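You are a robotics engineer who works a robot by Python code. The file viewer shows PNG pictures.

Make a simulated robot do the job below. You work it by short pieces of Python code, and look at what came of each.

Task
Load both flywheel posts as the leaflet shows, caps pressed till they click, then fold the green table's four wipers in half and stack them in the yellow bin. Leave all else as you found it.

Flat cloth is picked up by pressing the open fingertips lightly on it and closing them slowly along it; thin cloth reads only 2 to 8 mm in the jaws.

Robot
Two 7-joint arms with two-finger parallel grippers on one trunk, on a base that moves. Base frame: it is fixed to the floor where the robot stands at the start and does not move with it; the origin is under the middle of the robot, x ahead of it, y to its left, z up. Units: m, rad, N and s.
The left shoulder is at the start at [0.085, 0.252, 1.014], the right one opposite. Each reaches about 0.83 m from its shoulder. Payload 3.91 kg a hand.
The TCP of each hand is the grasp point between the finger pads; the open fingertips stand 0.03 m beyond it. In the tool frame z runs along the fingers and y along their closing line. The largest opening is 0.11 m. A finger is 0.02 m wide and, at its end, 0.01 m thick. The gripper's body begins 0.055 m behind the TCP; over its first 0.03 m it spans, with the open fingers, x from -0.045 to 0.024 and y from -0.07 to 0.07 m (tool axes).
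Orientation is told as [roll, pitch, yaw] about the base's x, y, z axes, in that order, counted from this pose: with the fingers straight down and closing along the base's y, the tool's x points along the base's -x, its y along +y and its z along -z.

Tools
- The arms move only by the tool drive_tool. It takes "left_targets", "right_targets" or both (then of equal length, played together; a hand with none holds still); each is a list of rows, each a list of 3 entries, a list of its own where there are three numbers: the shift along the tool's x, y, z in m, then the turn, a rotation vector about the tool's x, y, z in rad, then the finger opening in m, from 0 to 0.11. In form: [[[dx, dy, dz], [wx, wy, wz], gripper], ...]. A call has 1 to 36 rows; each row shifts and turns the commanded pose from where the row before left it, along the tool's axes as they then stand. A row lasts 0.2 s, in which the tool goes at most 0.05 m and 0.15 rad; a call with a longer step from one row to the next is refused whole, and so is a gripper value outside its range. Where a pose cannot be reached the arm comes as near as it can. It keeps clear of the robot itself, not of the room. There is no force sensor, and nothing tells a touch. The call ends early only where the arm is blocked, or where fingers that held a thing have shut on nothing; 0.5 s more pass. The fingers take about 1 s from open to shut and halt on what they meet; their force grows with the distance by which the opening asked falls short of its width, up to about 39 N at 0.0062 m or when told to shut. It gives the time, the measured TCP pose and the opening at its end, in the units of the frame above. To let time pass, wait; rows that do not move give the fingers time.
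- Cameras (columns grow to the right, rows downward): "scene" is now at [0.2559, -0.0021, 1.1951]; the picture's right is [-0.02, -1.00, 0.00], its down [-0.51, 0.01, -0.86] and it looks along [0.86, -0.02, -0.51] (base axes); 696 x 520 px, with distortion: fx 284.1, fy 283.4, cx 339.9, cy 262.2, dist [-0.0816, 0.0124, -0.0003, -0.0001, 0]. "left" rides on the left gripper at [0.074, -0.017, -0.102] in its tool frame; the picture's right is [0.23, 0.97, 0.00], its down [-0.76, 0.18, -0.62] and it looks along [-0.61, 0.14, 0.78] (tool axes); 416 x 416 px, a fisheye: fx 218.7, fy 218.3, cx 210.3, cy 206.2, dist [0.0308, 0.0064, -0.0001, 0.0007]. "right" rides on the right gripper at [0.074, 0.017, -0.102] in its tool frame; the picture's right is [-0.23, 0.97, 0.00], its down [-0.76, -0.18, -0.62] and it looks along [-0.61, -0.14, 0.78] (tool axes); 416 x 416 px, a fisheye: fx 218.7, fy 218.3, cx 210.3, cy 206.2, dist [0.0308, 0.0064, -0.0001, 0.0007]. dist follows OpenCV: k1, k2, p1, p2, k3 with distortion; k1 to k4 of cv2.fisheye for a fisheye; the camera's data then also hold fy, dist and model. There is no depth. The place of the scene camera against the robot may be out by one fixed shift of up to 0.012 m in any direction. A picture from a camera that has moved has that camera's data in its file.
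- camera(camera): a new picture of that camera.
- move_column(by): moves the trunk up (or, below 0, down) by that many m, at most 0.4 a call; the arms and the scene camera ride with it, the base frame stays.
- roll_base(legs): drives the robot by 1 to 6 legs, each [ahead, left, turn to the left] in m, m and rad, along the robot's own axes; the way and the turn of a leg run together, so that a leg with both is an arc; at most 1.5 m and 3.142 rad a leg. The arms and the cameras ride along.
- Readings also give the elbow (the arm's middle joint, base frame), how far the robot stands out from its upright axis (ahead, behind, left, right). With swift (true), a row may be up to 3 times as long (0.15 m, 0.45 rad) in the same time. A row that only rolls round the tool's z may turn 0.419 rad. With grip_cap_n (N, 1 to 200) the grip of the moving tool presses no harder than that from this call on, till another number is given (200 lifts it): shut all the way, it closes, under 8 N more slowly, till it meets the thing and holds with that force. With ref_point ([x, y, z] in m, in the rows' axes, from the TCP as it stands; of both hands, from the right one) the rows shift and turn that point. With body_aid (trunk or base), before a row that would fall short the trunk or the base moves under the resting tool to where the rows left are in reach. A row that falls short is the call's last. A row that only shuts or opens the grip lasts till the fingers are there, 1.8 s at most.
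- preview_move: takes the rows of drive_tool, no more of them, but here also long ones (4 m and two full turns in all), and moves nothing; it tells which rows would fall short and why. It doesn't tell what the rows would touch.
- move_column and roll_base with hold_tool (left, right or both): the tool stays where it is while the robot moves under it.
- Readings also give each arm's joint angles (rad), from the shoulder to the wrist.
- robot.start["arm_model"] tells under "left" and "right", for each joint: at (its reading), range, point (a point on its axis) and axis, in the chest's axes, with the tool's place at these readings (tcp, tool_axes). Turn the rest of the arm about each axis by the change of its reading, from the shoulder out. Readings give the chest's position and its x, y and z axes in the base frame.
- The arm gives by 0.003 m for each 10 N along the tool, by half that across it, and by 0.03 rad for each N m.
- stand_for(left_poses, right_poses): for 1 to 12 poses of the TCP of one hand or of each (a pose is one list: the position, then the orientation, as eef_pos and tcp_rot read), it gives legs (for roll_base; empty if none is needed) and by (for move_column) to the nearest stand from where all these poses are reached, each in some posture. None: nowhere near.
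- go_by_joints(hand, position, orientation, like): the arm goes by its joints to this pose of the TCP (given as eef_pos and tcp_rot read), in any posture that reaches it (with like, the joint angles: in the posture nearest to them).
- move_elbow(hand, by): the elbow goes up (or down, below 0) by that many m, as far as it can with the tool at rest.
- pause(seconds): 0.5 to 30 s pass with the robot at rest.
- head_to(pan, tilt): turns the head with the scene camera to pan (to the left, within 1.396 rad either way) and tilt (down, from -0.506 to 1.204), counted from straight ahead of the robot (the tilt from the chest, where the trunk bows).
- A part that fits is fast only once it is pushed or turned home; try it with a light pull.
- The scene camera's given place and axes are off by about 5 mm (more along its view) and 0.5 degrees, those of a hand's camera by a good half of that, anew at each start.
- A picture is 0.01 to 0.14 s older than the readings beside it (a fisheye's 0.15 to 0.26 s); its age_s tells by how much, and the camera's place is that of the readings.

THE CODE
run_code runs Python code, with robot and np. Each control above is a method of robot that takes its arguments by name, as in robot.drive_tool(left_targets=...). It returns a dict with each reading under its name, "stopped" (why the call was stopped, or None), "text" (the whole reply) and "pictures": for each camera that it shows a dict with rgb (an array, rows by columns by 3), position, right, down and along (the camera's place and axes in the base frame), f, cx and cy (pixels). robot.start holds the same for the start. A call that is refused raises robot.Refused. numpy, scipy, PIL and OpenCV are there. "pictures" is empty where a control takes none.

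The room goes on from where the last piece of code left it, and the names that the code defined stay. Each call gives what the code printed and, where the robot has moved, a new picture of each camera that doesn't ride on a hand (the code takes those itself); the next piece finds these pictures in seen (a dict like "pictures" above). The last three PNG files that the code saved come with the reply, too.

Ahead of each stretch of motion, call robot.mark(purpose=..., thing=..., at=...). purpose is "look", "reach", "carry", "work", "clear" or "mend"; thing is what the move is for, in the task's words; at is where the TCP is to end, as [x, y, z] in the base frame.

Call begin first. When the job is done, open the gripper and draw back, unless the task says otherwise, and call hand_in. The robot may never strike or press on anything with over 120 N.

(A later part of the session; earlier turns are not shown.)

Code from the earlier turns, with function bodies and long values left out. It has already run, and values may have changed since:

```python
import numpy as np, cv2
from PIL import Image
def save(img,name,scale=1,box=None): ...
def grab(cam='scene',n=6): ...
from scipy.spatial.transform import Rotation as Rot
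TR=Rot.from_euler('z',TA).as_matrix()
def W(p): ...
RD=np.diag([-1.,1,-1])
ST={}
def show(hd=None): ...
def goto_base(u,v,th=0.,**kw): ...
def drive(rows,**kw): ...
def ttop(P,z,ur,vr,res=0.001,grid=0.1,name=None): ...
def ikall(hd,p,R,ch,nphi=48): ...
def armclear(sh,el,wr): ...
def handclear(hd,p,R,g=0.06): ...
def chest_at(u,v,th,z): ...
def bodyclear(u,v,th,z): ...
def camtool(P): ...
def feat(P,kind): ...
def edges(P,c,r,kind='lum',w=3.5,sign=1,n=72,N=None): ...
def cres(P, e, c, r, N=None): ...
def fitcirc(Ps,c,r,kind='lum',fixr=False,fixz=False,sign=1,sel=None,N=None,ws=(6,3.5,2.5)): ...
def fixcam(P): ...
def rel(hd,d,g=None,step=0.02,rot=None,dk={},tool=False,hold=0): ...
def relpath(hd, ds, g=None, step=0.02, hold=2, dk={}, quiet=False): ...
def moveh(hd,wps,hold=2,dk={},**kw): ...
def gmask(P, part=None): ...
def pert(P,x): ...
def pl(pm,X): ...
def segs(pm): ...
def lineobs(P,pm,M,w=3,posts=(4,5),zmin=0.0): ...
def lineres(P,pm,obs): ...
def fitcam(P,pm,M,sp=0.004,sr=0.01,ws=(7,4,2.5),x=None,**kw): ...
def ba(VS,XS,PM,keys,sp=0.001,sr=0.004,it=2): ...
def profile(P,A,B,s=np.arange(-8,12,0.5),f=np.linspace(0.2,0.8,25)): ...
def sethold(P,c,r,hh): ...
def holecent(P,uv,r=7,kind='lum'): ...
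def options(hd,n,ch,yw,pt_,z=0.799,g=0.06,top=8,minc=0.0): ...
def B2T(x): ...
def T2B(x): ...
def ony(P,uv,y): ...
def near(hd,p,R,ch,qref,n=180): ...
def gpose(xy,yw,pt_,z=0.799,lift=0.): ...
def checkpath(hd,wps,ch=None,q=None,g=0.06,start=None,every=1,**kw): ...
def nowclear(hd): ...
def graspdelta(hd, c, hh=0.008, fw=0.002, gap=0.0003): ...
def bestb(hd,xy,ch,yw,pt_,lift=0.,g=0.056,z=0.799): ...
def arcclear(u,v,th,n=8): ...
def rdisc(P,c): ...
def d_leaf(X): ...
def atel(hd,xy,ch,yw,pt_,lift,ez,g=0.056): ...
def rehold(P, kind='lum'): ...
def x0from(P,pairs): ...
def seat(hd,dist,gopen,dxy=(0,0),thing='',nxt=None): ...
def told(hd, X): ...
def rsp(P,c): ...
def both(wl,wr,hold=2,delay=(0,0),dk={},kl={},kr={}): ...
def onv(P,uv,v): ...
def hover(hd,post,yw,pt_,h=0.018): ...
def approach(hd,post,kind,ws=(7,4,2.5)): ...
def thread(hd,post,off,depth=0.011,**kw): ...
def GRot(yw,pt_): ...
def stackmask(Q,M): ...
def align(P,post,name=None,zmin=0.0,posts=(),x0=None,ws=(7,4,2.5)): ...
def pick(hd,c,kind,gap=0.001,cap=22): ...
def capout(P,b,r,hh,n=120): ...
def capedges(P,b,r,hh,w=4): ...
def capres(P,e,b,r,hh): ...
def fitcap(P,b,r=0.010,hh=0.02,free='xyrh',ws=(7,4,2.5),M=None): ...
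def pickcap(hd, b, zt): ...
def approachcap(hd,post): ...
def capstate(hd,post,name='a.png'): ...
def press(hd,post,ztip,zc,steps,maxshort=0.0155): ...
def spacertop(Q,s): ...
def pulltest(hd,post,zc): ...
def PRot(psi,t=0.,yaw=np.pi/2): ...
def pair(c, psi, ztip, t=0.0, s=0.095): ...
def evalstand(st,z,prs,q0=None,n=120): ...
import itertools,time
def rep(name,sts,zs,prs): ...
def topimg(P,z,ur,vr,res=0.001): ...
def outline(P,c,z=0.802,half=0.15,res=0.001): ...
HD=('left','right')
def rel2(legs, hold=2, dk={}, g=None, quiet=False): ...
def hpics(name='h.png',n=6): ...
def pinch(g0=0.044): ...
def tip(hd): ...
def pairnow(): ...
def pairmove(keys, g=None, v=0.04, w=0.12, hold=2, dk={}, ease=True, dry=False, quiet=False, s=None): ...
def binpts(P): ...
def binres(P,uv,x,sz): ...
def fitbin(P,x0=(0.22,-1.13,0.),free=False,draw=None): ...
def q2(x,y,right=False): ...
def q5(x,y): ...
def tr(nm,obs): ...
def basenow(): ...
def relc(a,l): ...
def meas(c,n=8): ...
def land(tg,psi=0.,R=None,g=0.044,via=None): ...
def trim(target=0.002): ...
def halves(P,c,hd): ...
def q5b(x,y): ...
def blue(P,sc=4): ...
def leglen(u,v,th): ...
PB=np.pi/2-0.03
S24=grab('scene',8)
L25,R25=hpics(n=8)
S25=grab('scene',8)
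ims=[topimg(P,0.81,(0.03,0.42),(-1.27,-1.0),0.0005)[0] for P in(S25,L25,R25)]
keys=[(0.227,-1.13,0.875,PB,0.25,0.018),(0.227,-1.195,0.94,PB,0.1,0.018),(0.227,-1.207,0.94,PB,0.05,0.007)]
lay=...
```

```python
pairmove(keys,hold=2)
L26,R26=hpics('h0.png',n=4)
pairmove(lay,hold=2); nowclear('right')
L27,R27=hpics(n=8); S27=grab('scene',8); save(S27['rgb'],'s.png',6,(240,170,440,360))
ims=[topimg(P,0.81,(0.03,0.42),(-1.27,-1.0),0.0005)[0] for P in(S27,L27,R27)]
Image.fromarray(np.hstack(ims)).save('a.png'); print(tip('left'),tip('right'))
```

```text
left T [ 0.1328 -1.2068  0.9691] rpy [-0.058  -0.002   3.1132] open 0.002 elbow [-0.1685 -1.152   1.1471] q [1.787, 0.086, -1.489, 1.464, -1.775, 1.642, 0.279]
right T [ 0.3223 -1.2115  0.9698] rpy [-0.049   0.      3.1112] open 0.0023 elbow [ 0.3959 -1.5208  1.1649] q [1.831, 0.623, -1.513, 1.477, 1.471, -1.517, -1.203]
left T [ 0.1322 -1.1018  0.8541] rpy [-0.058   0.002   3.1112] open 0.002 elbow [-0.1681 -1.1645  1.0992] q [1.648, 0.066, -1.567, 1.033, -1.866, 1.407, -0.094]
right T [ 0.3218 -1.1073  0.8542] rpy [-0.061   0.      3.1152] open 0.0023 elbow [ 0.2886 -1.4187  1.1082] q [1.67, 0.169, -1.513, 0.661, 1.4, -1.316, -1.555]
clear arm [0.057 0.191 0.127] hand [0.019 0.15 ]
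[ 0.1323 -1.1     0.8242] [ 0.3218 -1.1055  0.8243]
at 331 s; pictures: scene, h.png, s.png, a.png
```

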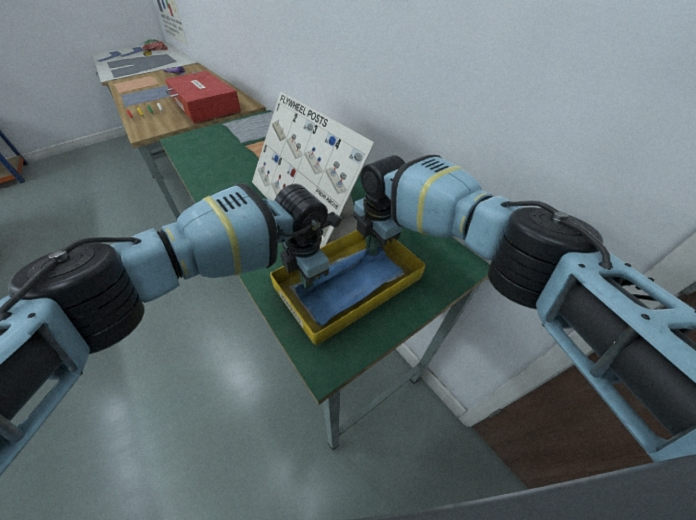

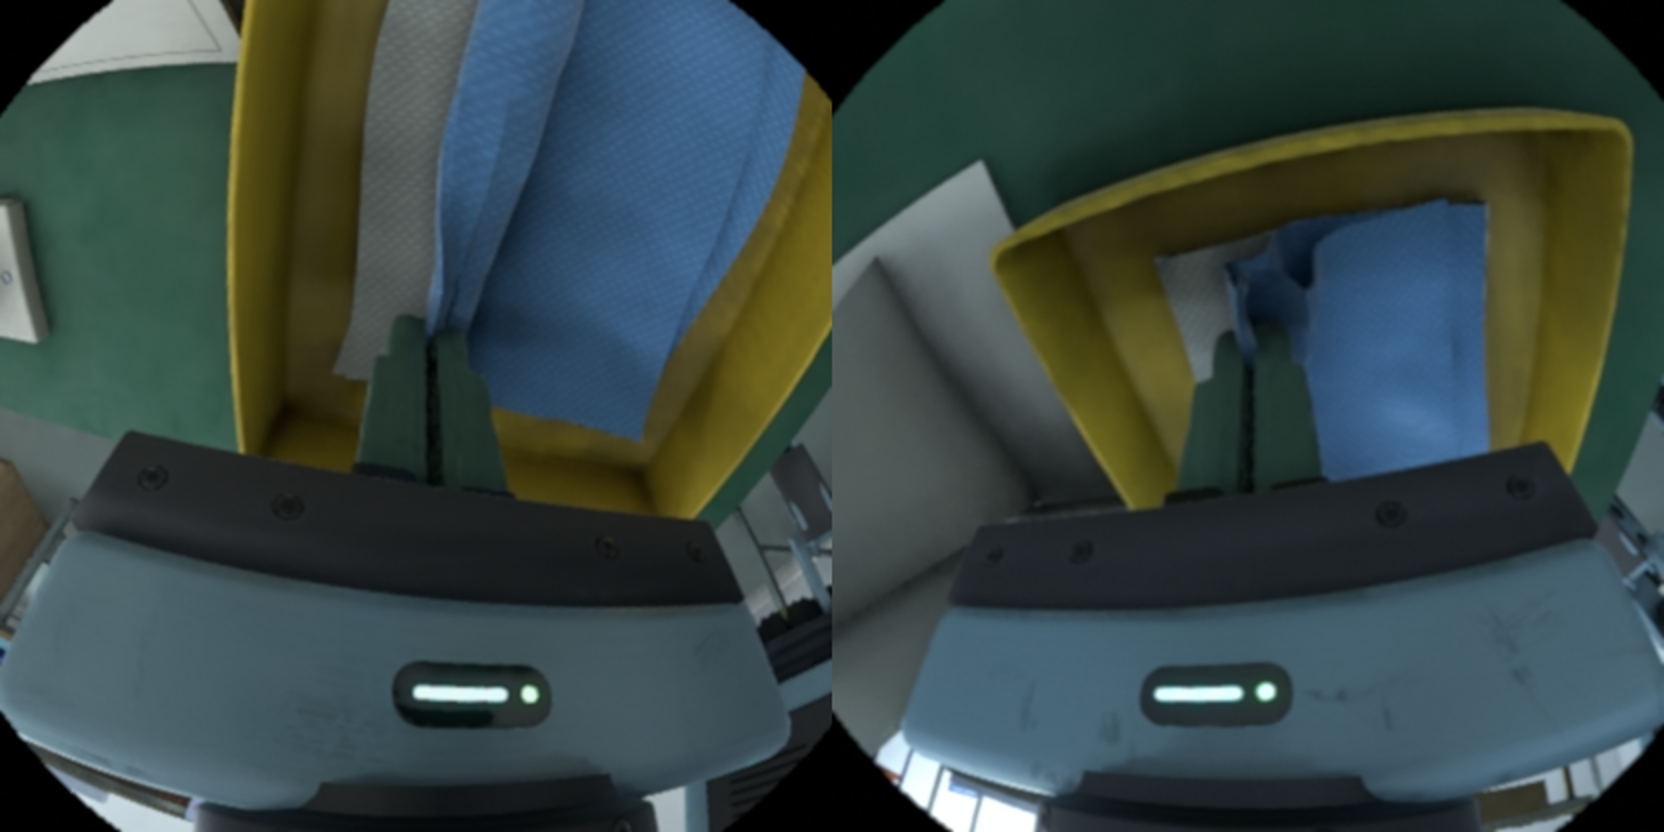

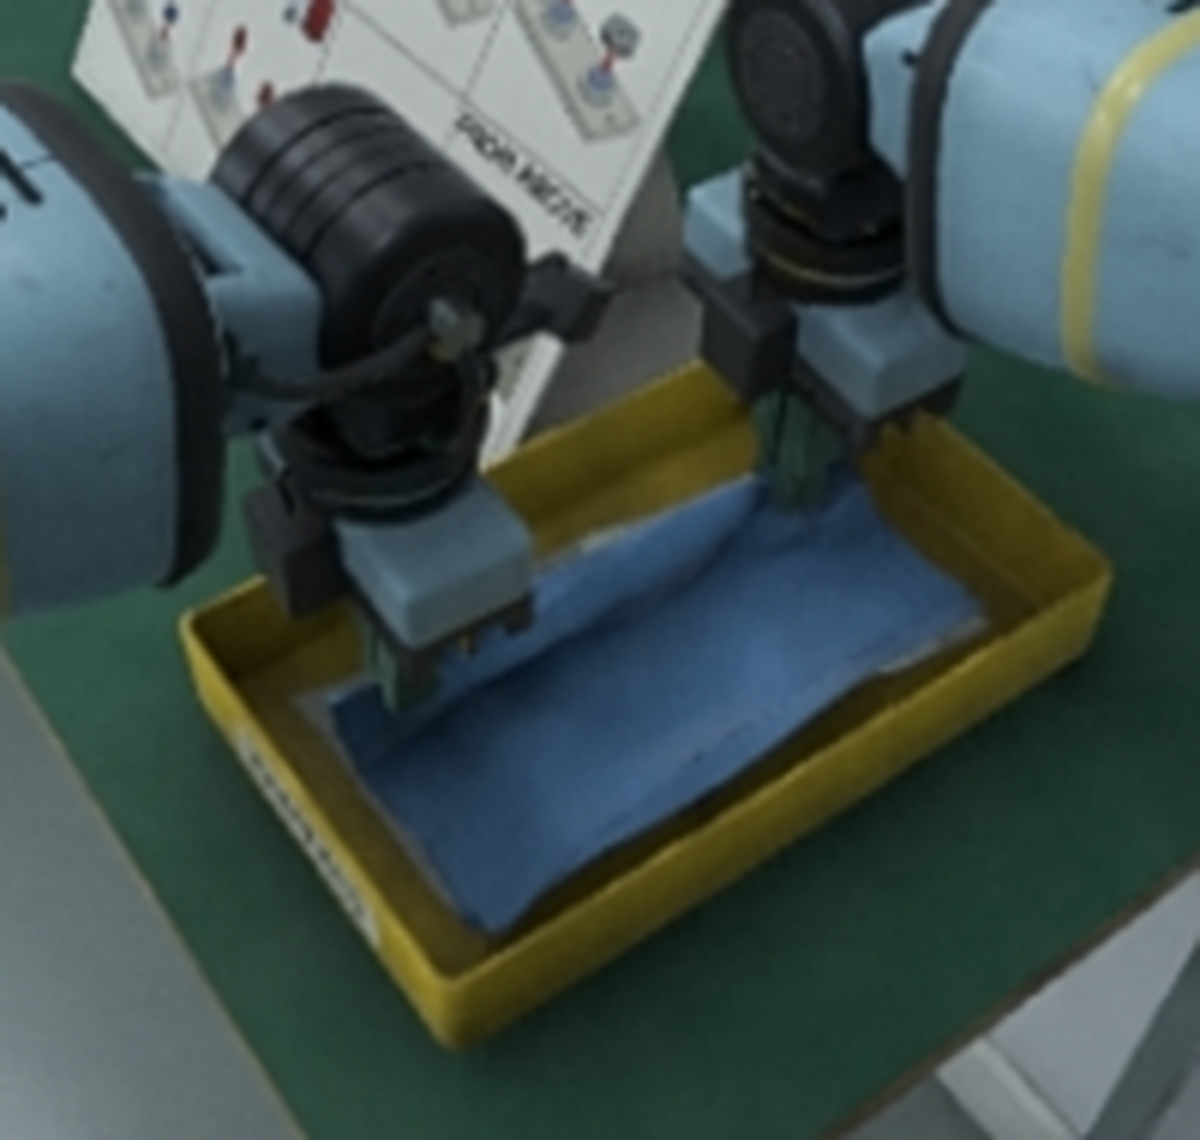

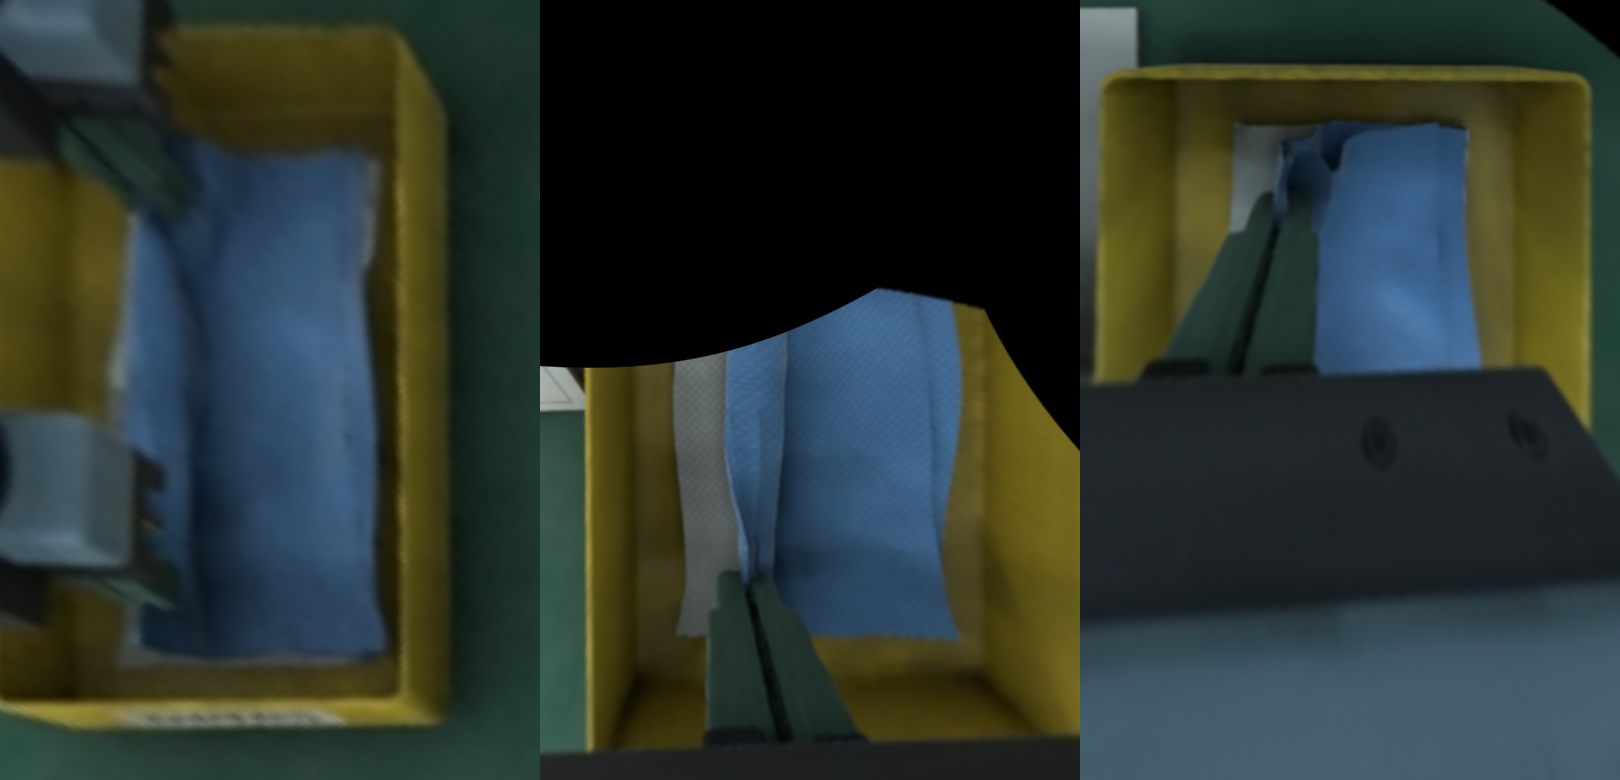

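```python
pairmove([(0.227,-1.089,0.823,PB,0.17,0.007)],hold=0); nowclear('right')
robot.mark(purpose='clear',thing='folded blue wiper in the yellow bin',at=W([0.31,-1.16,0.95]).tolist())
drive({hd:[[[0,0,0],[0,0,0],0.03]] for hd in HD})
c,psi,s=pairnow()
pairmove([(c[0],c[1]-0.001,0.855,psi,0.2,0.014),(c[0]-0.015,c[1]-0.07,0.93,psi-0.05,0.2,0.03)],hold=2,g=0.034)
def binlook(z=0.812):
    L,R=hpics(n=8); S=grab('scene',8); save(S['rgb'],'s.png',6,(240,170,440,360))
    Image.fromarray(np.hstack([topimg(P,z,(0.03,0.42),(-1.27,-1.0),0.0005)[0] for P in(S,L,R)])).save('a.png'); return L,R,S
L28,R28,S28=binlook()
```

```text
left T [ 0.1322 -1.0915  0.8529] rpy [-0.171   0.004   3.1112] open 0.002 elbow [-0.1696 -1.1624  1.102 ] q [1.662, 0.072, -1.614, 1.075, -1.955, 1.379, -0.028]
right T [ 0.3208 -1.0974  0.8529] rpy [-0.173  -0.003   3.1092] open 0.0023 elbow [ 0.3037 -1.4314  1.1031] q [1.653, 0.229, -1.499, 0.775, 1.365, -1.21, -1.492]
clear arm [0.068 0.186 0.124] hand [0.016 0.151]
left T [ 0.1173 -1.1577  0.9589] rpy [-0.203  -0.002   3.0612] open 0.0331 elbow [-0.189  -1.14    1.1511] q [1.813, 0.157, -1.55, 1.496, -1.888, 1.606, 0.197]
right T [ 0.3047 -1.172   0.9593] rpy [-0.203   0.004   3.0592] open 0.0331 elbow [ 0.3876 -1.5062  1.158 ] q [1.822, 0.574, -1.532, 1.466, 1.384, -1.36, -1.096]
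at 335 s; pictures: scene, h.png, s.png, a.png
```

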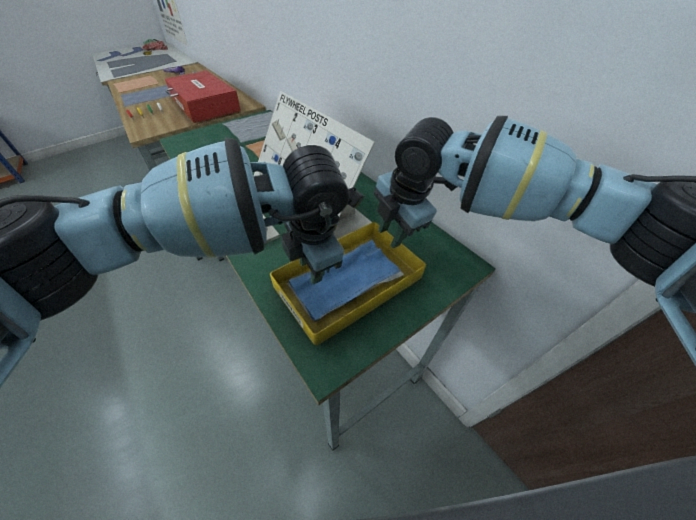

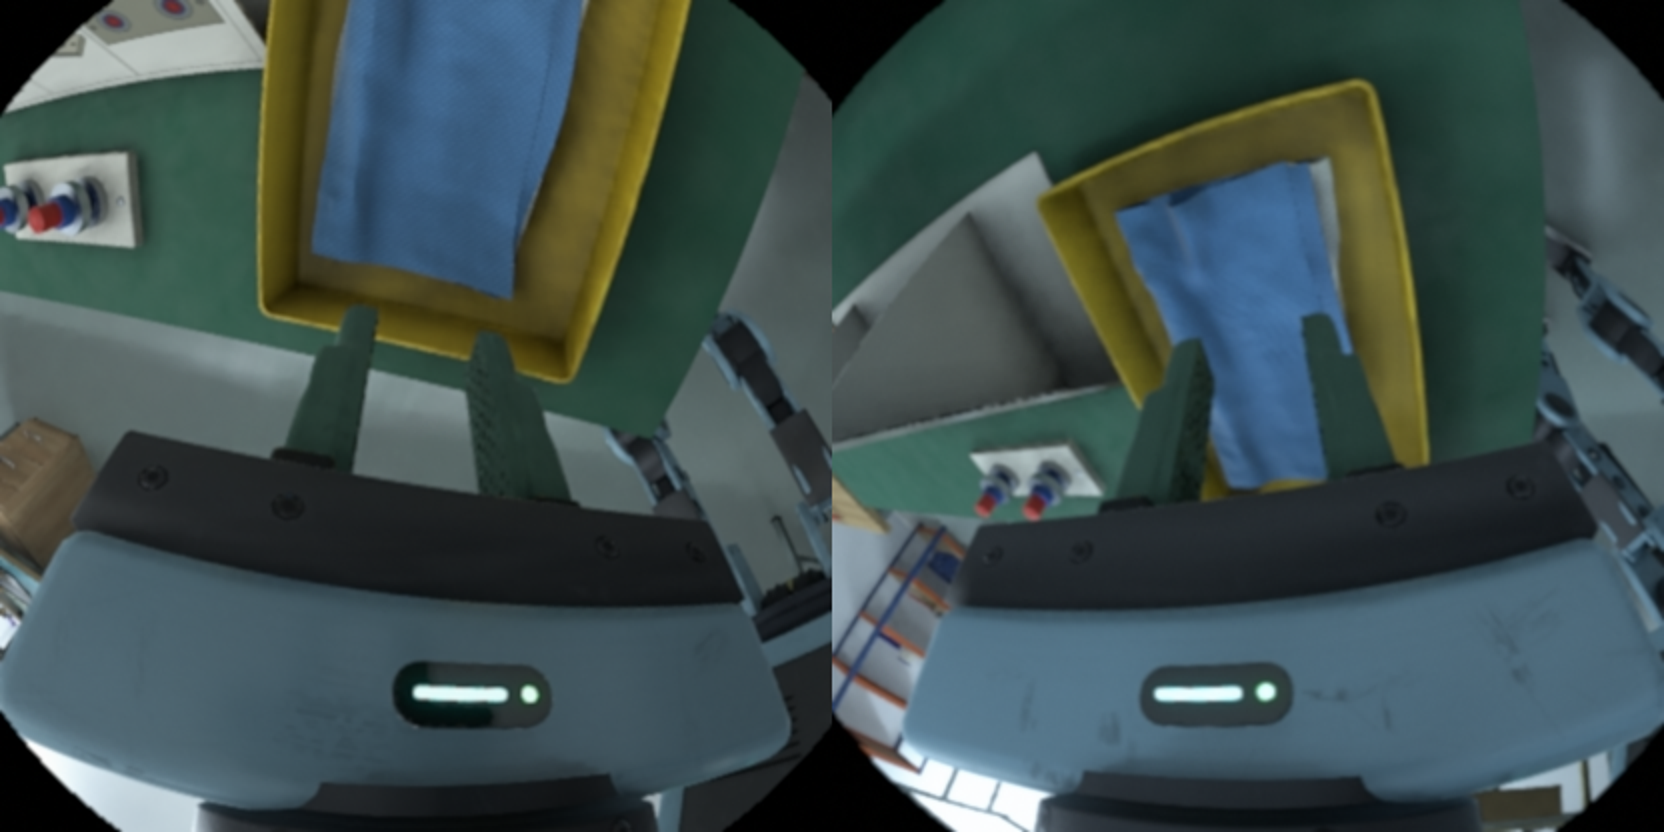

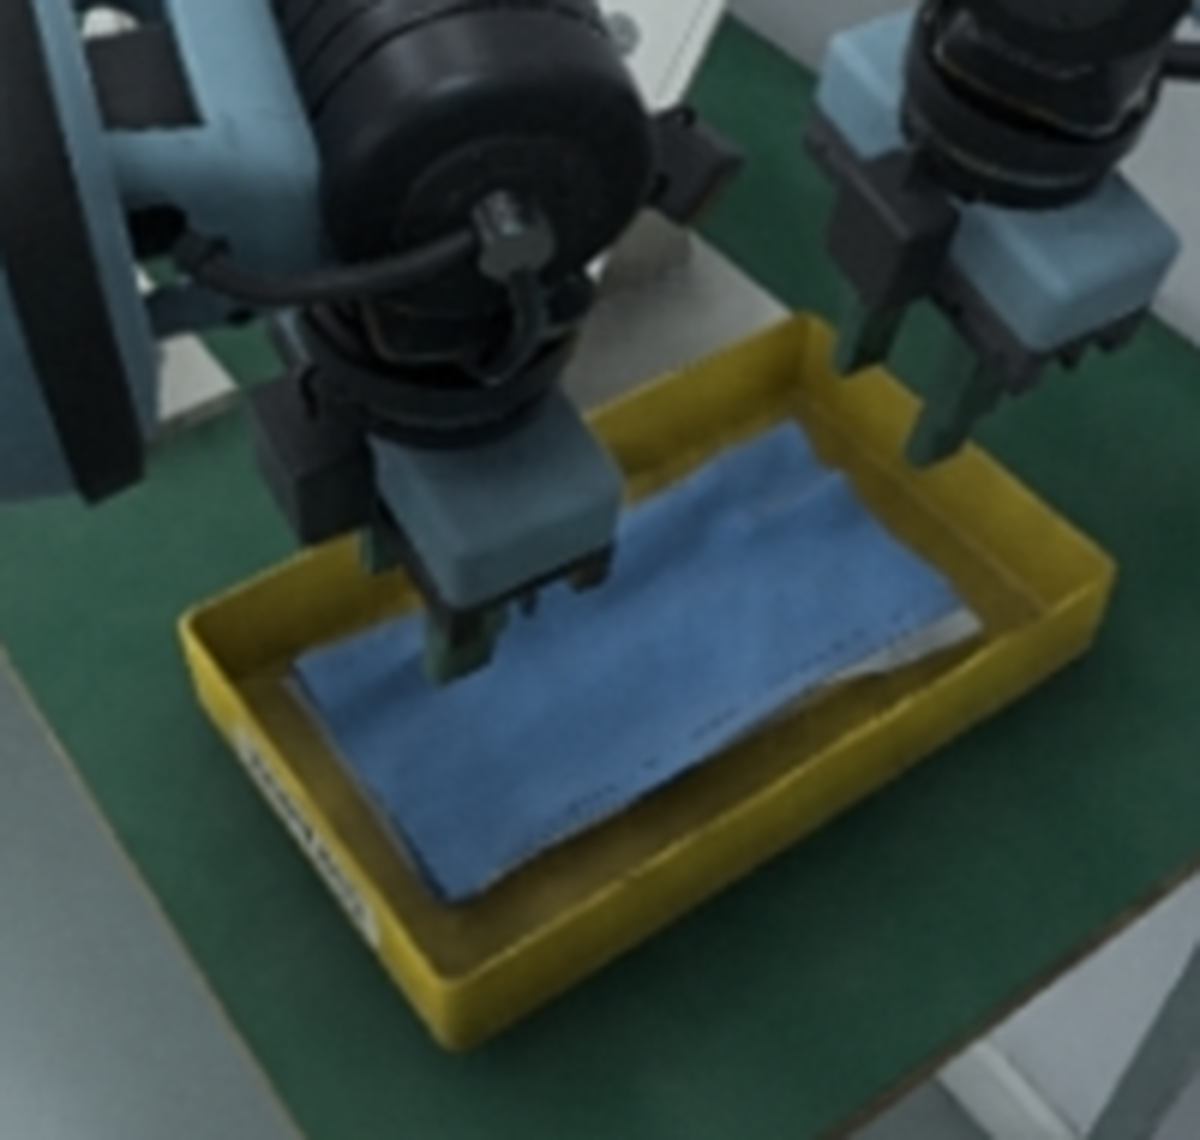

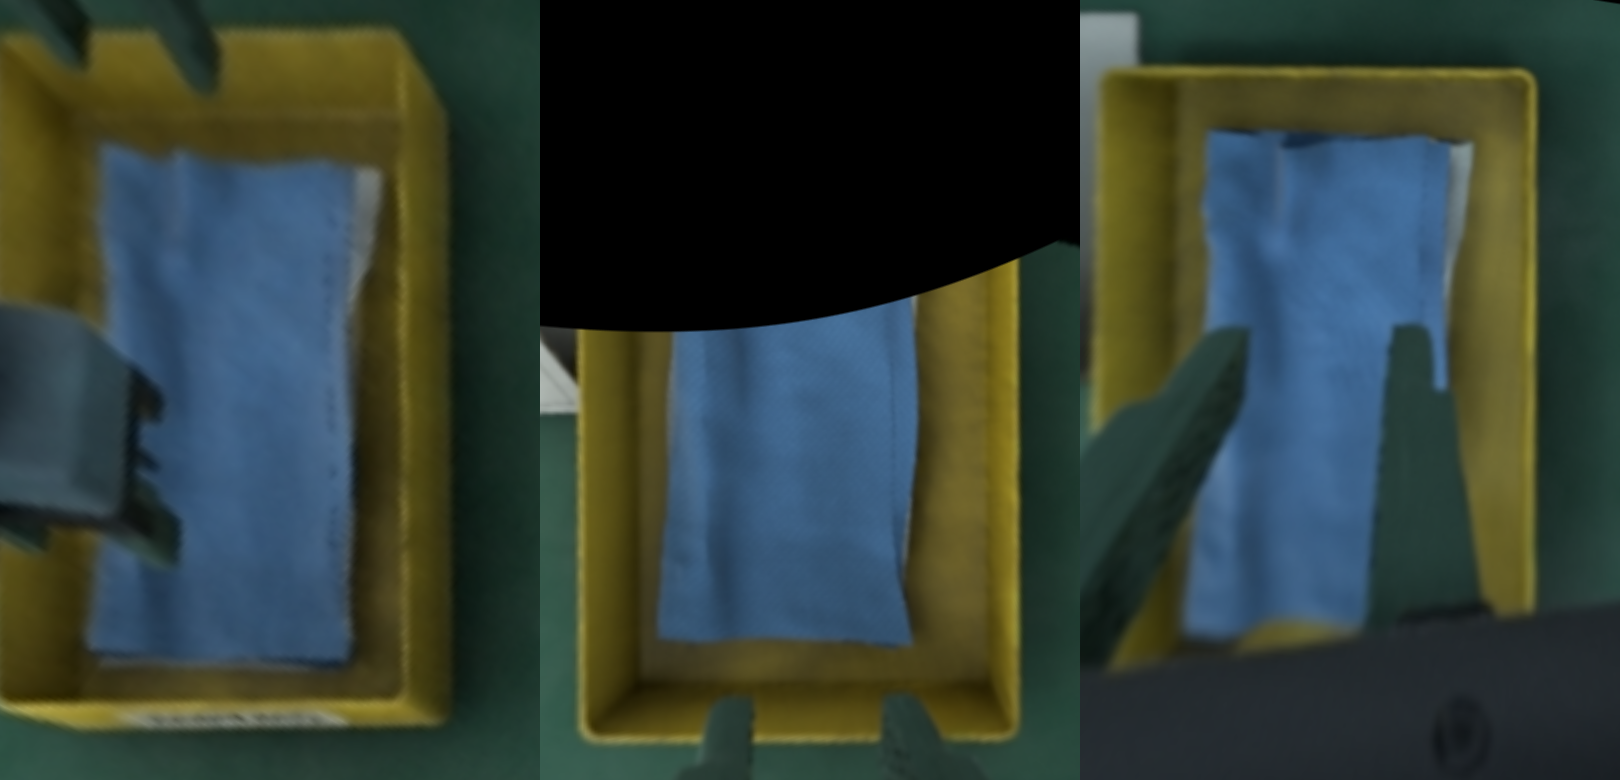

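```python
def LRot(psi,lam,t=0.):
    # lam>0: wrist leans to the left, fingers point to the right
    return TR@Rot.from_euler('z',psi).as_matrix()@Rot.from_euler('x',-lam).as_matrix()@Rot.from_euler('y',-t).as_matrix()@Rot.from_euler('z',np.pi/2).as_matrix()@RD
def lpose(u,v,z,lam,psi=0.,t=0.):
    R=LRot(psi,lam,t); return W([u,v,z+0.01*abs(np.sin(lam))])-R[:,2]*0.03,R
print((TR.T@LRot(0,0.3))[:,2])
qn={hd:np.array(ST[hd+'_joint angles']) for hd in HD}
q0={'left':np.array([1.719,0.656,-1.44,1.948,-1.726,1.634,-0.291]),'right':np.array([1.794,0.37,-1.538,1.792,1.442,-1.58,-0.157])}
for st in[(-0.17,-0.24,0),(-0.17,-0.28,0),(-0.15,-0.26,0),(-0.19,-0.24,0),(-0.17,-0.3,0.1)]:
    prs=[pair((st[0]+0.445+(0.417-st[0]-0.445)*f,-0.178),0,0.93-0.07*f) for f in np.linspace(0,1,4)]+[pair((0.417,-0.178),0,0.8),pair((0.417,-0.178),0,0.94),pair((0.3,-0.2),0,1.0,0.25)]
    o=evalstand(st,1.2,prs,q0,120); print(st,np.round(bodyclear(*st,1.2),2),None if o is None else [(np.round(o[hd][0],2),np.round(o[hd][2],2)) for hd in HD])
res=[]
for lam in(0,0.15,0.25,0.35):
  for vr in(-0.543,-0.53):
    best=[]
    for st in itertools.product((-0.19,-0.16,-0.13),(-0.36,-0.28,-0.22),(0,-0.15,-0.3,-0.45)):
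        if min(bodyclear(*st,1.2))<0.05: continue
        ch=chest_at(*st,1.2); ok=True; out={}
        for hd,v in(('left',vr+0.19),('right',vr)):
            q=q0[hd]; m=[]
            for (u,dv,z) in((st[0]+0.45,0.15,0.93),(0.36,0.10,0.9),(0.42,0.04,0.86),(0.42,0,0.83),(0.42,0,0.8),(0.42,0.02,0.86),(0.41,0.1,0.94)):
                p,R=lpose(u,v+dv,z,lam); x=near(hd,p,R,ch,q,90)
                if x is None: ok=False; break
                q=x[0]; m.append([x[2][0],handclear(hd,p,R,0.044)[0],x[3]])
            if not ok: break
            out[hd]=np.min(m,0)
        if ok:
            p,R=lpose(0.42,vr,0.8,lam); s_=ikall('right',p,R,ch,60); a=np.array(armclear(s_['sh'],s_['el'],s_['wr']))[0][s_['jm']>0.15].max()
            best.append((out['right'][0],out['right'][1],a,min(out['left'][2],out['right'][2]),st))
    best.sort(reverse=True); print('lam',lam,'v',vr,[(np.round(b[:4],3).tolist(),b[4]) for b in best[:3]])
```

```text
[ 0.     -0.2955 -0.9553]
(-0.17, -0.24, 0) [0.14 0.83] [(array([0.46, 0.11, 0.35]), array([0.16, 0.19, 1.17])), (array([0.13, 0.1 , 0.35]), array([ 0.2 , -0.6 ,  1.18]))]
(-0.17, -0.28, 0) [0.14 0.79] [(array([0.46, 0.11, 0.37]), array([0.14, 0.18, 1.18])), (array([0.12, 0.1 , 0.31]), array([ 0.21, -0.6 ,  1.18]))]
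(-0.15, -0.26, 0) [0.12 0.81] [(array([0.46, 0.11, 0.34]), array([0.17, 0.19, 1.17])), (array([0.1 , 0.1 , 0.37]), array([ 0.22, -0.6 ,  1.19]))]
(-0.19, -0.24, 0) [0.16 0.83] [(array([0.46, 0.11, 0.36]), array([0.15, 0.18, 1.17])), (array([0.14, 0.1 , 0.37]), array([ 0.18, -0.6 ,  1.19]))]
(-0.17, -0.3, 0.1) [0.12 0.79] [(array([0.46, 0.11, 0.37]), array([0.11, 0.17, 1.17])), (array([0.1 , 0.1 , 0.34]), array([ 0.23, -0.6 ,  1.19]))]
lam 0 v -0.543 [([-0.02, 0.033, -0.004, 0.363], (-0.16, -0.22, -0.3)), ([-0.031, 0.033, -0.016, 0.35], (-0.16, -0.28, -0.3)), ([-0.036, 0.033, -0.009, 0.269], (-0.19, -0.28, -0.15))]
lam 0 v -0.53 [([-0.01, 0.033, 0.008, 0.36], (-0.16, -0.22, -0.3)), ([-0.02, 0.033, -0.005, 0.338], (-0.16, -0.28, -0.3)), ([-0.025, 0.033, 0.002, 0.337], (-0.19, -0.28, -0.15))]
Traceback (most recent call last):
  File "code153", line 28, in <module>
    p,R=lpose(0.42,vr,0.8,lam); s_=ikall('right',p,R,ch,60); a=np.array(armclear(s_['sh'],s_['el'],s_['wr']))[0][s_['jm']>0.15].max()
                                                               ~~~~~~~~~~~~~~~~~~~~~~~~~~~~~~~~~~~~~~~~~~~~~~~~~~~~~~~~~~~~~~~~~~~~^^
ValueError: zero-size array to reduction operation maximum which has no identity
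at 335 s; pictures: none, as the robot has not moved
```

```python
for lam,t in((0.15,0),(0.25,0),(0.35,0),(0.45,0)):
  for vr in(-0.543,-0.53):
    best=[]
    for st in itertools.product((-0.19,-0.16,-0.13),(-0.36,-0.28,-0.22),(0,-0.15,-0.3,-0.45)):
        if min(bodyclear(*st,1.2))<0.05: continue
        ch=chest_at(*st,1.2); ok=True; out={}
        for hd,v in(('left',vr+0.19),('right',vr)):
            q=q0[hd]; m=[]
            for (u,dv,z) in((st[0]+0.45,0.15,0.93),(0.36,0.10,0.9),(0.42,0.04,0.86),(0.42,0,0.83),(0.42,0,0.8),(0.42,0.02,0.86),(0.41,0.1,0.94)):
                p,R=lpose(u,v+dv,z,lam,0,t); x=near(hd,p,R,ch,q,90)
                if x is None: ok=False; break
                q=x[0]; m.append([x[2][0],handclear(hd,p,R,0.044)[0],x[3]])
            if not ok: break
            out[hd]=np.min(m,0)
        if ok:
            p,R=lpose(0.42,vr,0.8,lam,0,t); s_=ikall('right',p,R,ch,60); a=np.array(armclear(s_['sh'],s_['el'],s_['wr']))[0]; a=a[s_['jm']>0.15]
            best.append((out['right'][0],out['right'][1],a.max() if len(a) else -1,min(out['left'][2],out['right'][2]),st))
    best.sort(reverse=True); print('lam',lam,'v',vr,[(np.round(b[:4],3).tolist(),b[4]) for b in best[:4]])
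```

```text
lam 0.15 v -0.543 [([0.005, 0.026, 0.023, 0.355], (-0.16, -0.22, -0.3)), ([-0.003, 0.026, 0.01, 0.285], (-0.16, -0.28, -0.3)), ([-0.008, 0.026, 0.017, 0.349], (-0.19, -0.28, -0.15)), ([-0.009, 0.026, -1.0, 0.035], (-0.16, -0.36, -0.3))]
lam 0.15 v -0.53 [([0.015, 0.029, 0.034, 0.364], (-0.16, -0.22, -0.3)), ([0.011, 0.029, 0.041, 0.151], (-0.19, -0.22, -0.15)), ([0.007, 0.029, 0.02, 0.253], (-0.16, -0.28, -0.3)), ([0.001, 0.029, 0.027, 0.306], (-0.19, -0.28, -0.15))]
lam 0.25 v -0.543 [([0.022, 0.028, 0.039, 0.284], (-0.16, -0.22, -0.3)), ([0.017, 0.028, 0.048, 0.217], (-0.19, -0.22, -0.15)), ([0.015, 0.028, 0.025, 0.225], (-0.16, -0.28, -0.3)), ([0.008, 0.028, 0.035, 0.271], (-0.19, -0.28, -0.15))]
lam 0.25 v -0.53 [([0.033, 0.037, 0.05, 0.293], (-0.16, -0.22, -0.3)), ([0.027, 0.037, 0.057, 0.293], (-0.19, -0.22, -0.15)), ([0.025, 0.037, 0.034, 0.19], (-0.16, -0.28, -0.3)), ([0.019, 0.037, 0.042, 0.28], (-0.19, -0.28, -0.15))]
lam 0.35 v -0.543 [([0.039, 0.038, 0.056, 0.213], (-0.16, -0.22, -0.3)), ([0.034, 0.038, 0.064, 0.208], (-0.19, -0.22, -0.15)), ([0.032, 0.038, 0.04, 0.164], (-0.16, -0.28, -0.3)), ([0.025, 0.038, 0.049, 0.193], (-0.19, -0.28, -0.15))]
lam 0.35 v -0.53 [([0.049, 0.045, 0.064, 0.22], (-0.16, -0.22, -0.3)), ([0.043, 0.045, 0.073, 0.216], (-0.19, -0.22, -0.15)), ([0.043, 0.045, 0.049, 0.121], (-0.16, -0.28, -0.3)), ([0.036, 0.045, 0.057, 0.201], (-0.19, -0.28, -0.15))]
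lam 0.45 v -0.543 [([0.056, 0.047, 0.069, 0.188], (-0.16, -0.22, -0.3)), ([0.05, 0.047, -1.0, 0.085], (-0.16, -0.28, -0.3)), ([0.05, 0.047, 0.079, 0.13], (-0.19, -0.22, -0.15)), ([0.043, 0.047, 0.061, 0.114], (-0.19, -0.28, -0.15))]
lam 0.45 v -0.53 [([0.066, 0.056, 0.078, 0.195], (-0.16, -0.22, -0.3)), ([0.06, 0.056, 0.089, 0.138], (-0.19, -0.22, -0.15)), ([0.054, 0.056, 0.07, 0.122], (-0.19, -0.28, -0.15)), ([0.044, 0.056, 0.087, 0.138], (-0.16, -0.22, -0.15))]
at 335 s; pictures: none, as the robot has not moved
```

```python
robot.mark(purpose='reach',thing='grey wiper',at=W([0.418,-0.273,0.83]).tolist())
cu,cv=relc(0.445,0.05)
pairmove([(cu,cv,0.93,basenow()[2],0.0,0.04)],g=0.044,hold=0)
arcclear(-0.17,-0.25,0.0,12)
```

```text
left T [-0.0484 -1.1464  0.9609] rpy [0.002 0.    2.64 ] open 0.0433 elbow [-0.355  -1.1093  1.1508] q [1.772, 0.667, -1.506, 1.944, -1.696, 1.585, -0.284]
right T [ 0.1159 -1.2386  0.9604] rpy [0.007 0.002 2.633] open 0.0445 elbow [ 0.3399 -1.4509  1.151 ] q [1.796, 0.353, -1.538, 1.772, 1.452, -1.585, -0.159]
[-0.2 -1.5] 0.98 [0.22 0.11] [-0.07 -1.05  0.96] 0.279 0.37 [ 0.09 -1.16  0.96] 0.185 0.218
[-0.25 -1.39] 0.89 [0.17 0.07] [-0.08 -0.96  0.96] 0.284 0.376 [ 0.07 -1.08  0.96] 0.163 0.215
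[-0.28 -1.28] 0.8 [0.13 0.06] [-0.08 -0.86  0.96] 0.285 0.377 [ 0.06 -1.    0.96] 0.167 0.198
[-0.31 -1.17] 0.71 [0.15 0.11] [-0.07 -0.77  0.96] 0.277 0.371 [ 0.05 -0.91  0.96] 0.169 0.195
[-0.33 -1.05] 0.62 [0.17 0.19] [-0.05 -0.67  0.96] 0.261 0.357 [ 0.06 -0.83  0.96] 0.166 0.179
[-0.34 -0.93] 0.53 [0.19 0.28] [-0.03 -0.58  0.96] 0.24 0.336 [ 0.07 -0.75  0.96] 0.157 0.172
[-0.34 -0.81] 0.44 [0.2  0.37] [ 0.   -0.49  0.96] 0.236 0.322 [ 0.08 -0.66  0.96] 0.141 0.179
[-0.32 -0.7 ] 0.35 [0.2  0.46] [ 0.04 -0.41  0.96] 0.234 0.324 [ 0.11 -0.58  0.96] 0.12 0.181
[-0.3  -0.58] 0.27 [0.2  0.55] [ 0.09 -0.32  0.96] 0.254 0.341 [ 0.14 -0.51  0.96] 0.125 0.168
[-0.27 -0.47] 0.18 [0.18 0.64] [ 0.15 -0.25  0.96] 0.29 0.371 [ 0.18 -0.43  0.96] 0.148 0.149
[-0.22 -0.36] 0.09 [0.15 0.73] [ 0.21 -0.17  0.96] 0.287 0.314 [ 0.22 -0.36  0.96] 0.169 0.143
[-0.17 -0.25] 0.0 [0.11 0.82] [ 0.28 -0.11  0.96] 0.221 0.246 [ 0.27 -0.3   0.96] 0.21 0.132
at 337 s; pictures: scene
```

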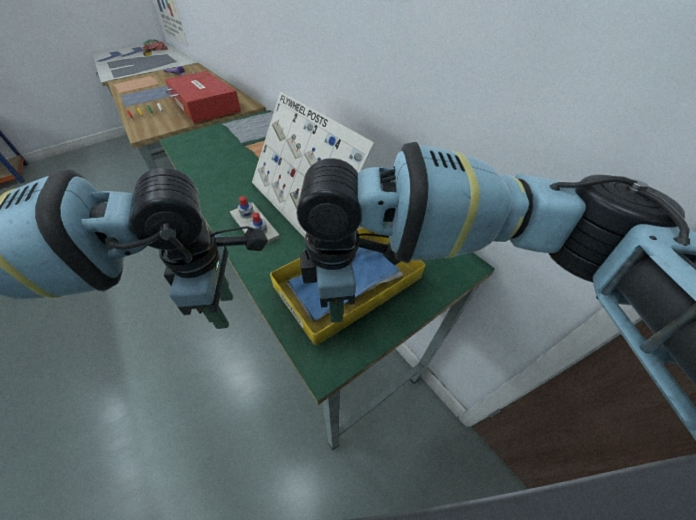

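```python
goto_base(-0.175,-0.255,0.0); show(); nowclear('right')
L29,R29,O=meas((0.418,-0.17))
S29=grab('scene',8); ttop(S29,0.801,(-0.15,0.6),(-0.7,0.3),res=0.001,grid=0.05,name='b.png')
```

```text
stopped stopped in leg 1: the robot was blocked (the scanner: something stands in the base's way); the commanded pose is now the measured one
base [-0.1744 -0.2601  0.    ] 0.00599999999999995 chest [-0.143  -0.2621  1.1996] [ 0.8975  0.2665 -0.3513] [-0.45, 0.064] [0.5, 0.28, 0.5, 0.39]
left T [ 0.2688 -0.1087  0.9603] rpy [0.002 0.    1.584] open 0.0433 elbow [0.1478 0.1752 1.1499] q [1.772, 0.667, -1.508, 1.946, -1.698, 1.583, -0.293]
right T [ 0.2715 -0.2977  0.9608] rpy [0.007 0.    1.586] open 0.0445 elbow [ 0.1986 -0.5977  1.151 ] q [1.796, 0.353, -1.538, 1.77, 1.452, -1.585, -0.161]
clear arm [0.13  0.249 0.214] hand [0.209 0.224]
left tip [ 0.2687 -0.1087  0.9303]
   back [0.531 0.531 0.531 0.532 0.534 0.535 0.536 0.527   nan   nan   nan   nan] 0.5315
   front [0.281 0.285 0.286 0.286 0.285 0.284 0.284 0.284 0.285   nan   nan   nan] 0.285
   left [-0.054 -0.056 -0.057 -0.056 -0.056 -0.054 -0.054 -0.052 -0.052 -0.05  -0.051 -0.056] -0.054
   right [nan nan nan nan nan nan nan nan nan nan nan nan] 
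   mid u [0.406 0.408 0.408 0.409 0.409 0.409 0.41  0.405   nan   nan   nan   nan] len 0.2475
right tip [ 0.2713 -0.2977  0.9308]
   back [  nan 0.543 0.541 0.542   nan   nan   nan   nan   nan 0.538 0.533 0.534] 0.5395
   front [  nan 0.295 0.295 0.295 0.294 0.292 0.291 0.291 0.291 0.29  0.288 0.285] 0.291
   left [-0.026    nan    nan    nan    nan    nan    nan    nan    nan    nan    nan    nan] -0.026
   right [-0.308 -0.307 -0.308 -0.309 -0.311 -0.311 -0.309 -0.307 -0.305 -0.302 -0.299 -0.299] -0.3075
   mid u [  nan 0.419 0.418 0.418   nan   nan   nan   nan   nan 0.414 0.41  0.409] len 0.2475
at 352 s; pictures: scene, h.png, a.png, b.png
```

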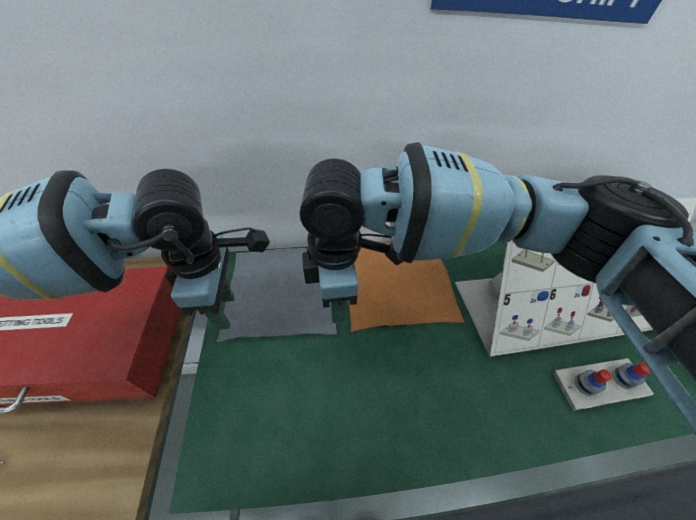

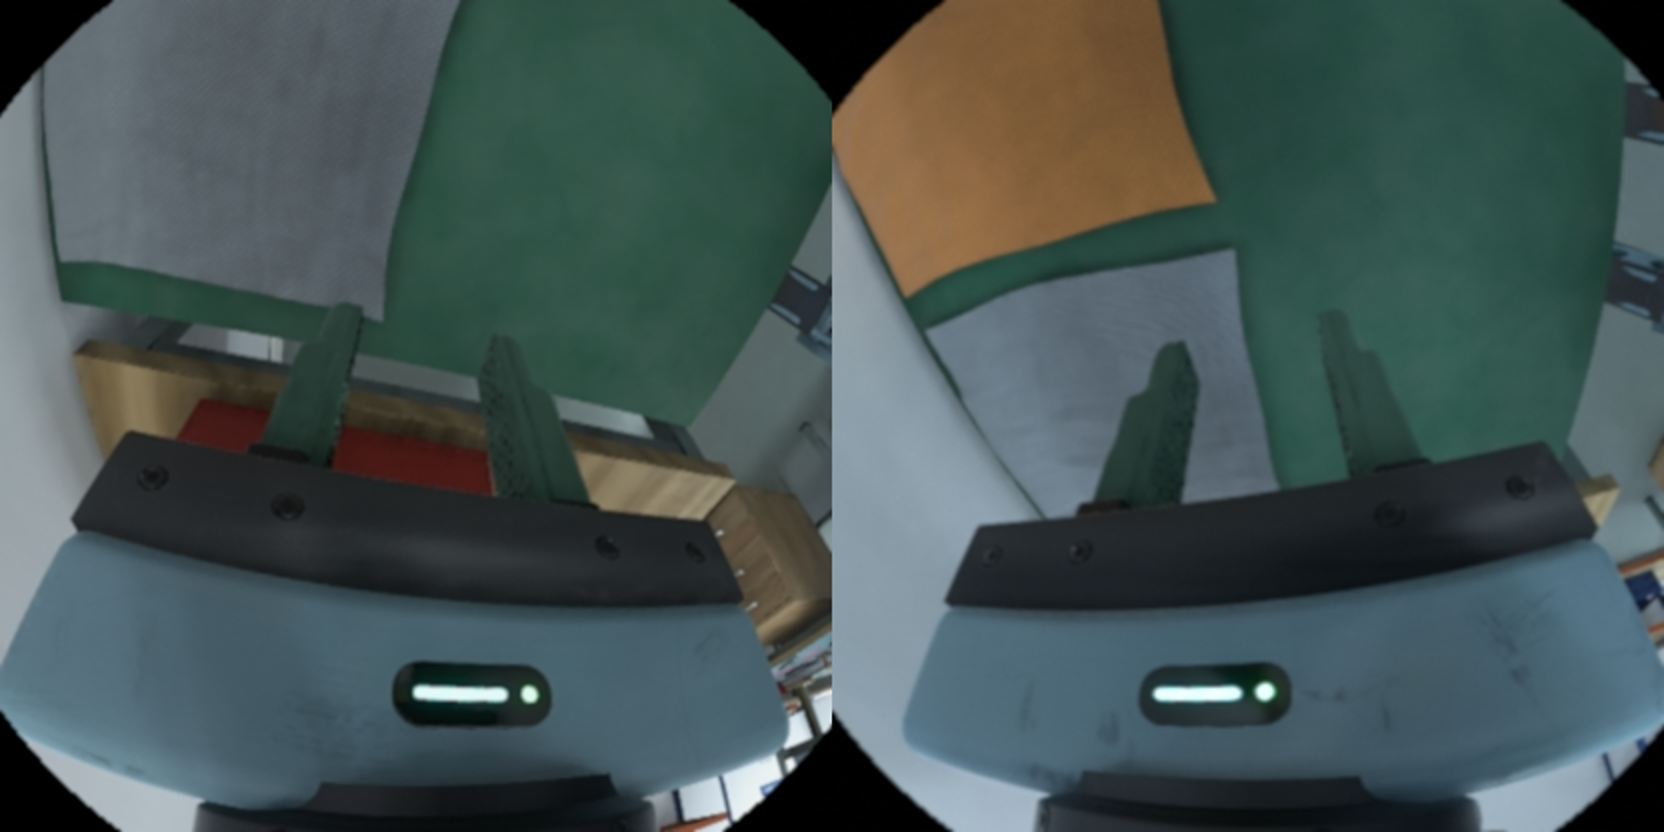

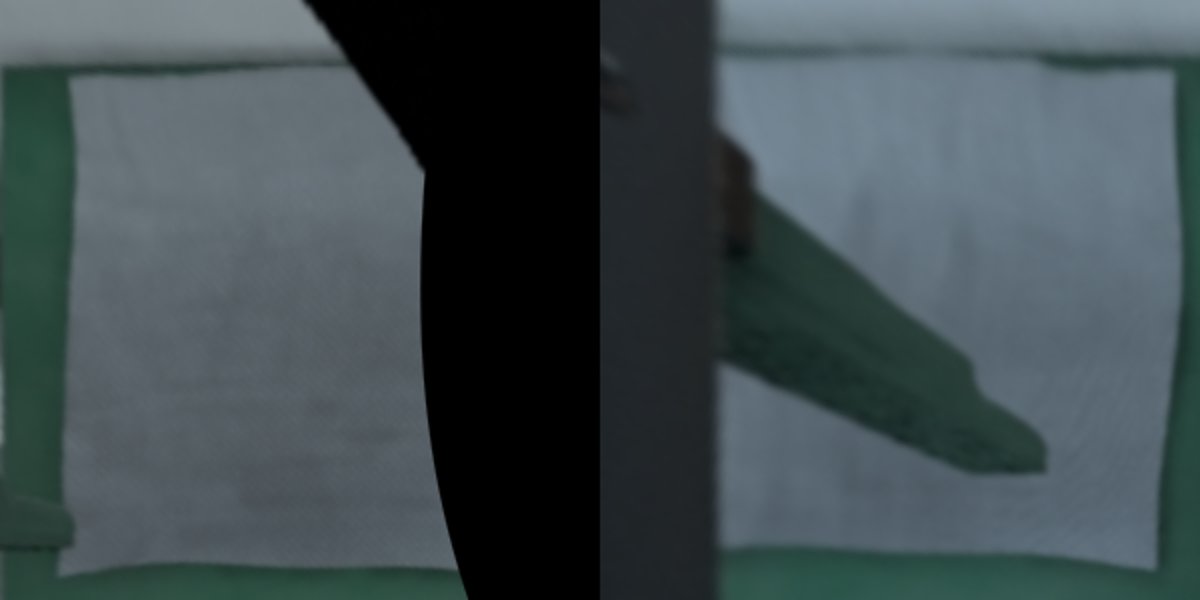

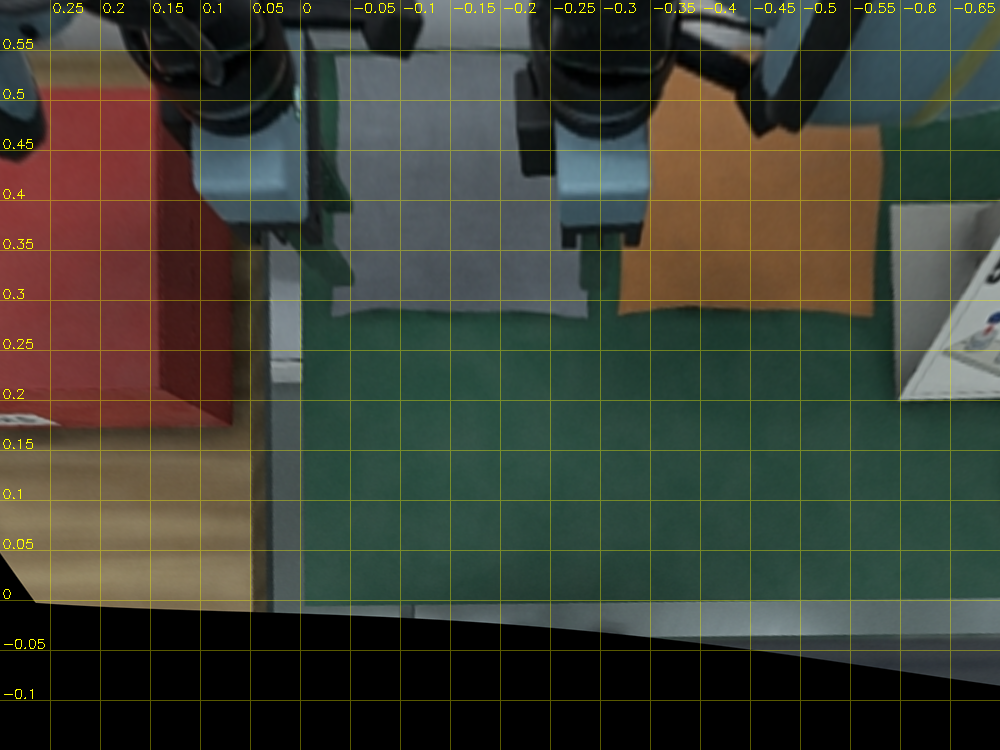

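```python
tg={'left':[0.408,-0.087,0.8285],'right':[0.412,-0.277,0.827]}
for hd in HD: checkpath(hd,[(W(np.array(tg[hd])+[0,0,0.03]),PRot(0.015),0.044),(W(tg[hd]),PRot(0.015),0.044)],every=3)
sh=land(tg,psi=0.015)
L30,R30,O=meas((0.412,-0.182),6)
```

```text
0 [ 0.282 -0.107  0.95 ] hand [0.39  0.214] arm [0.451 0.239 0.207] el [0.15 0.17 1.15] [ 1.77  0.65 -1.53  1.89 -1.71  1.56 -0.34]
3 [ 0.364 -0.094  0.891] hand [0.402 0.133] arm [0.451 0.158 0.159] el [0.17 0.14 1.13] [ 1.71  0.54 -1.58  1.49 -1.75  1.44 -0.6 ]
6 [ 0.408 -0.087  0.828] hand [0.417 0.089] arm [0.461 0.114 0.104] el [0.17 0.1  1.1 ] [ 1.63  0.41 -1.61  1.16 -1.76  1.32 -0.78]
0 [ 0.285 -0.296  0.951] hand [0.206 0.211] arm [0.127 0.236 0.207] el [ 0.2  -0.59  1.15] [ 1.79  0.34 -1.55  1.71  1.44 -1.57 -0.2 ]
3 [ 0.367 -0.284  0.89 ] hand [0.211 0.129] arm [0.118 0.154 0.157] el [ 0.2  -0.54  1.12] [ 1.72  0.18 -1.59  1.26  1.39 -1.45 -0.49]
6 [ 0.412 -0.277  0.827] hand [0.226 0.085] arm [0.137 0.11  0.102] el [ 0.2  -0.48  1.09] [ 1.63  0.01 -1.61  0.83  1.37 -1.34 -0.72]
left T [ 0.4082 -0.0867  0.8301] rpy [0.    0.002 1.584] open 0.0433 elbow [0.1727 0.0985 1.094 ] q [1.611, 0.41, -1.56, 1.162, -1.796, 1.349, -0.794]
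right T [ 0.4118 -0.2769  0.8267] rpy [0.    0.005 1.586] open 0.0445 elbow [ 0.1943 -0.4817  1.089 ] q [1.614, 0.003, -1.574, 0.822, 1.337, -1.358, -0.731]
short mm {'left': np.float64(1.6), 'right': np.float64(-0.3)}
left tip [ 0.4082 -0.0868  0.8001]
   back [0.534 0.533 0.534 0.536 0.538 0.539   nan   nan   nan   nan   nan   nan] 0.535
   front [0.283 0.284 0.287 0.287 0.285 0.284 0.285 0.295   nan   nan   nan   nan] 0.285
   left [-0.055 -0.056 -0.057 -0.055    nan -0.053 -0.053 -0.07     nan -0.061 -0.05  -0.049] -0.055
   right [nan nan nan nan nan nan nan nan nan nan nan nan] 
   mid u [0.408 0.408 0.41  0.411 0.411 0.411   nan   nan   nan   nan   nan   nan] len 0.25
right tip [ 0.4118 -0.2771  0.7967]
   back [  nan   nan   nan   nan   nan   nan   nan   nan 0.541 0.535 0.534 0.535] 0.535
   front [  nan   nan   nan   nan   nan 0.264 0.279 0.297 0.295 0.294 0.29  0.287] 0.29
   left [nan nan nan nan nan nan nan nan nan nan nan nan] 
   right [-0.309 -0.31  -0.31  -0.312 -0.289 -0.312 -0.311 -0.288 -0.306 -0.304 -0.302 -0.301] -0.3075
   mid u [  nan   nan   nan   nan   nan   nan   nan   nan 0.418 0.414 0.412 0.411] len 0.245
at 355 s; pictures: scene, h.png, a.png
```

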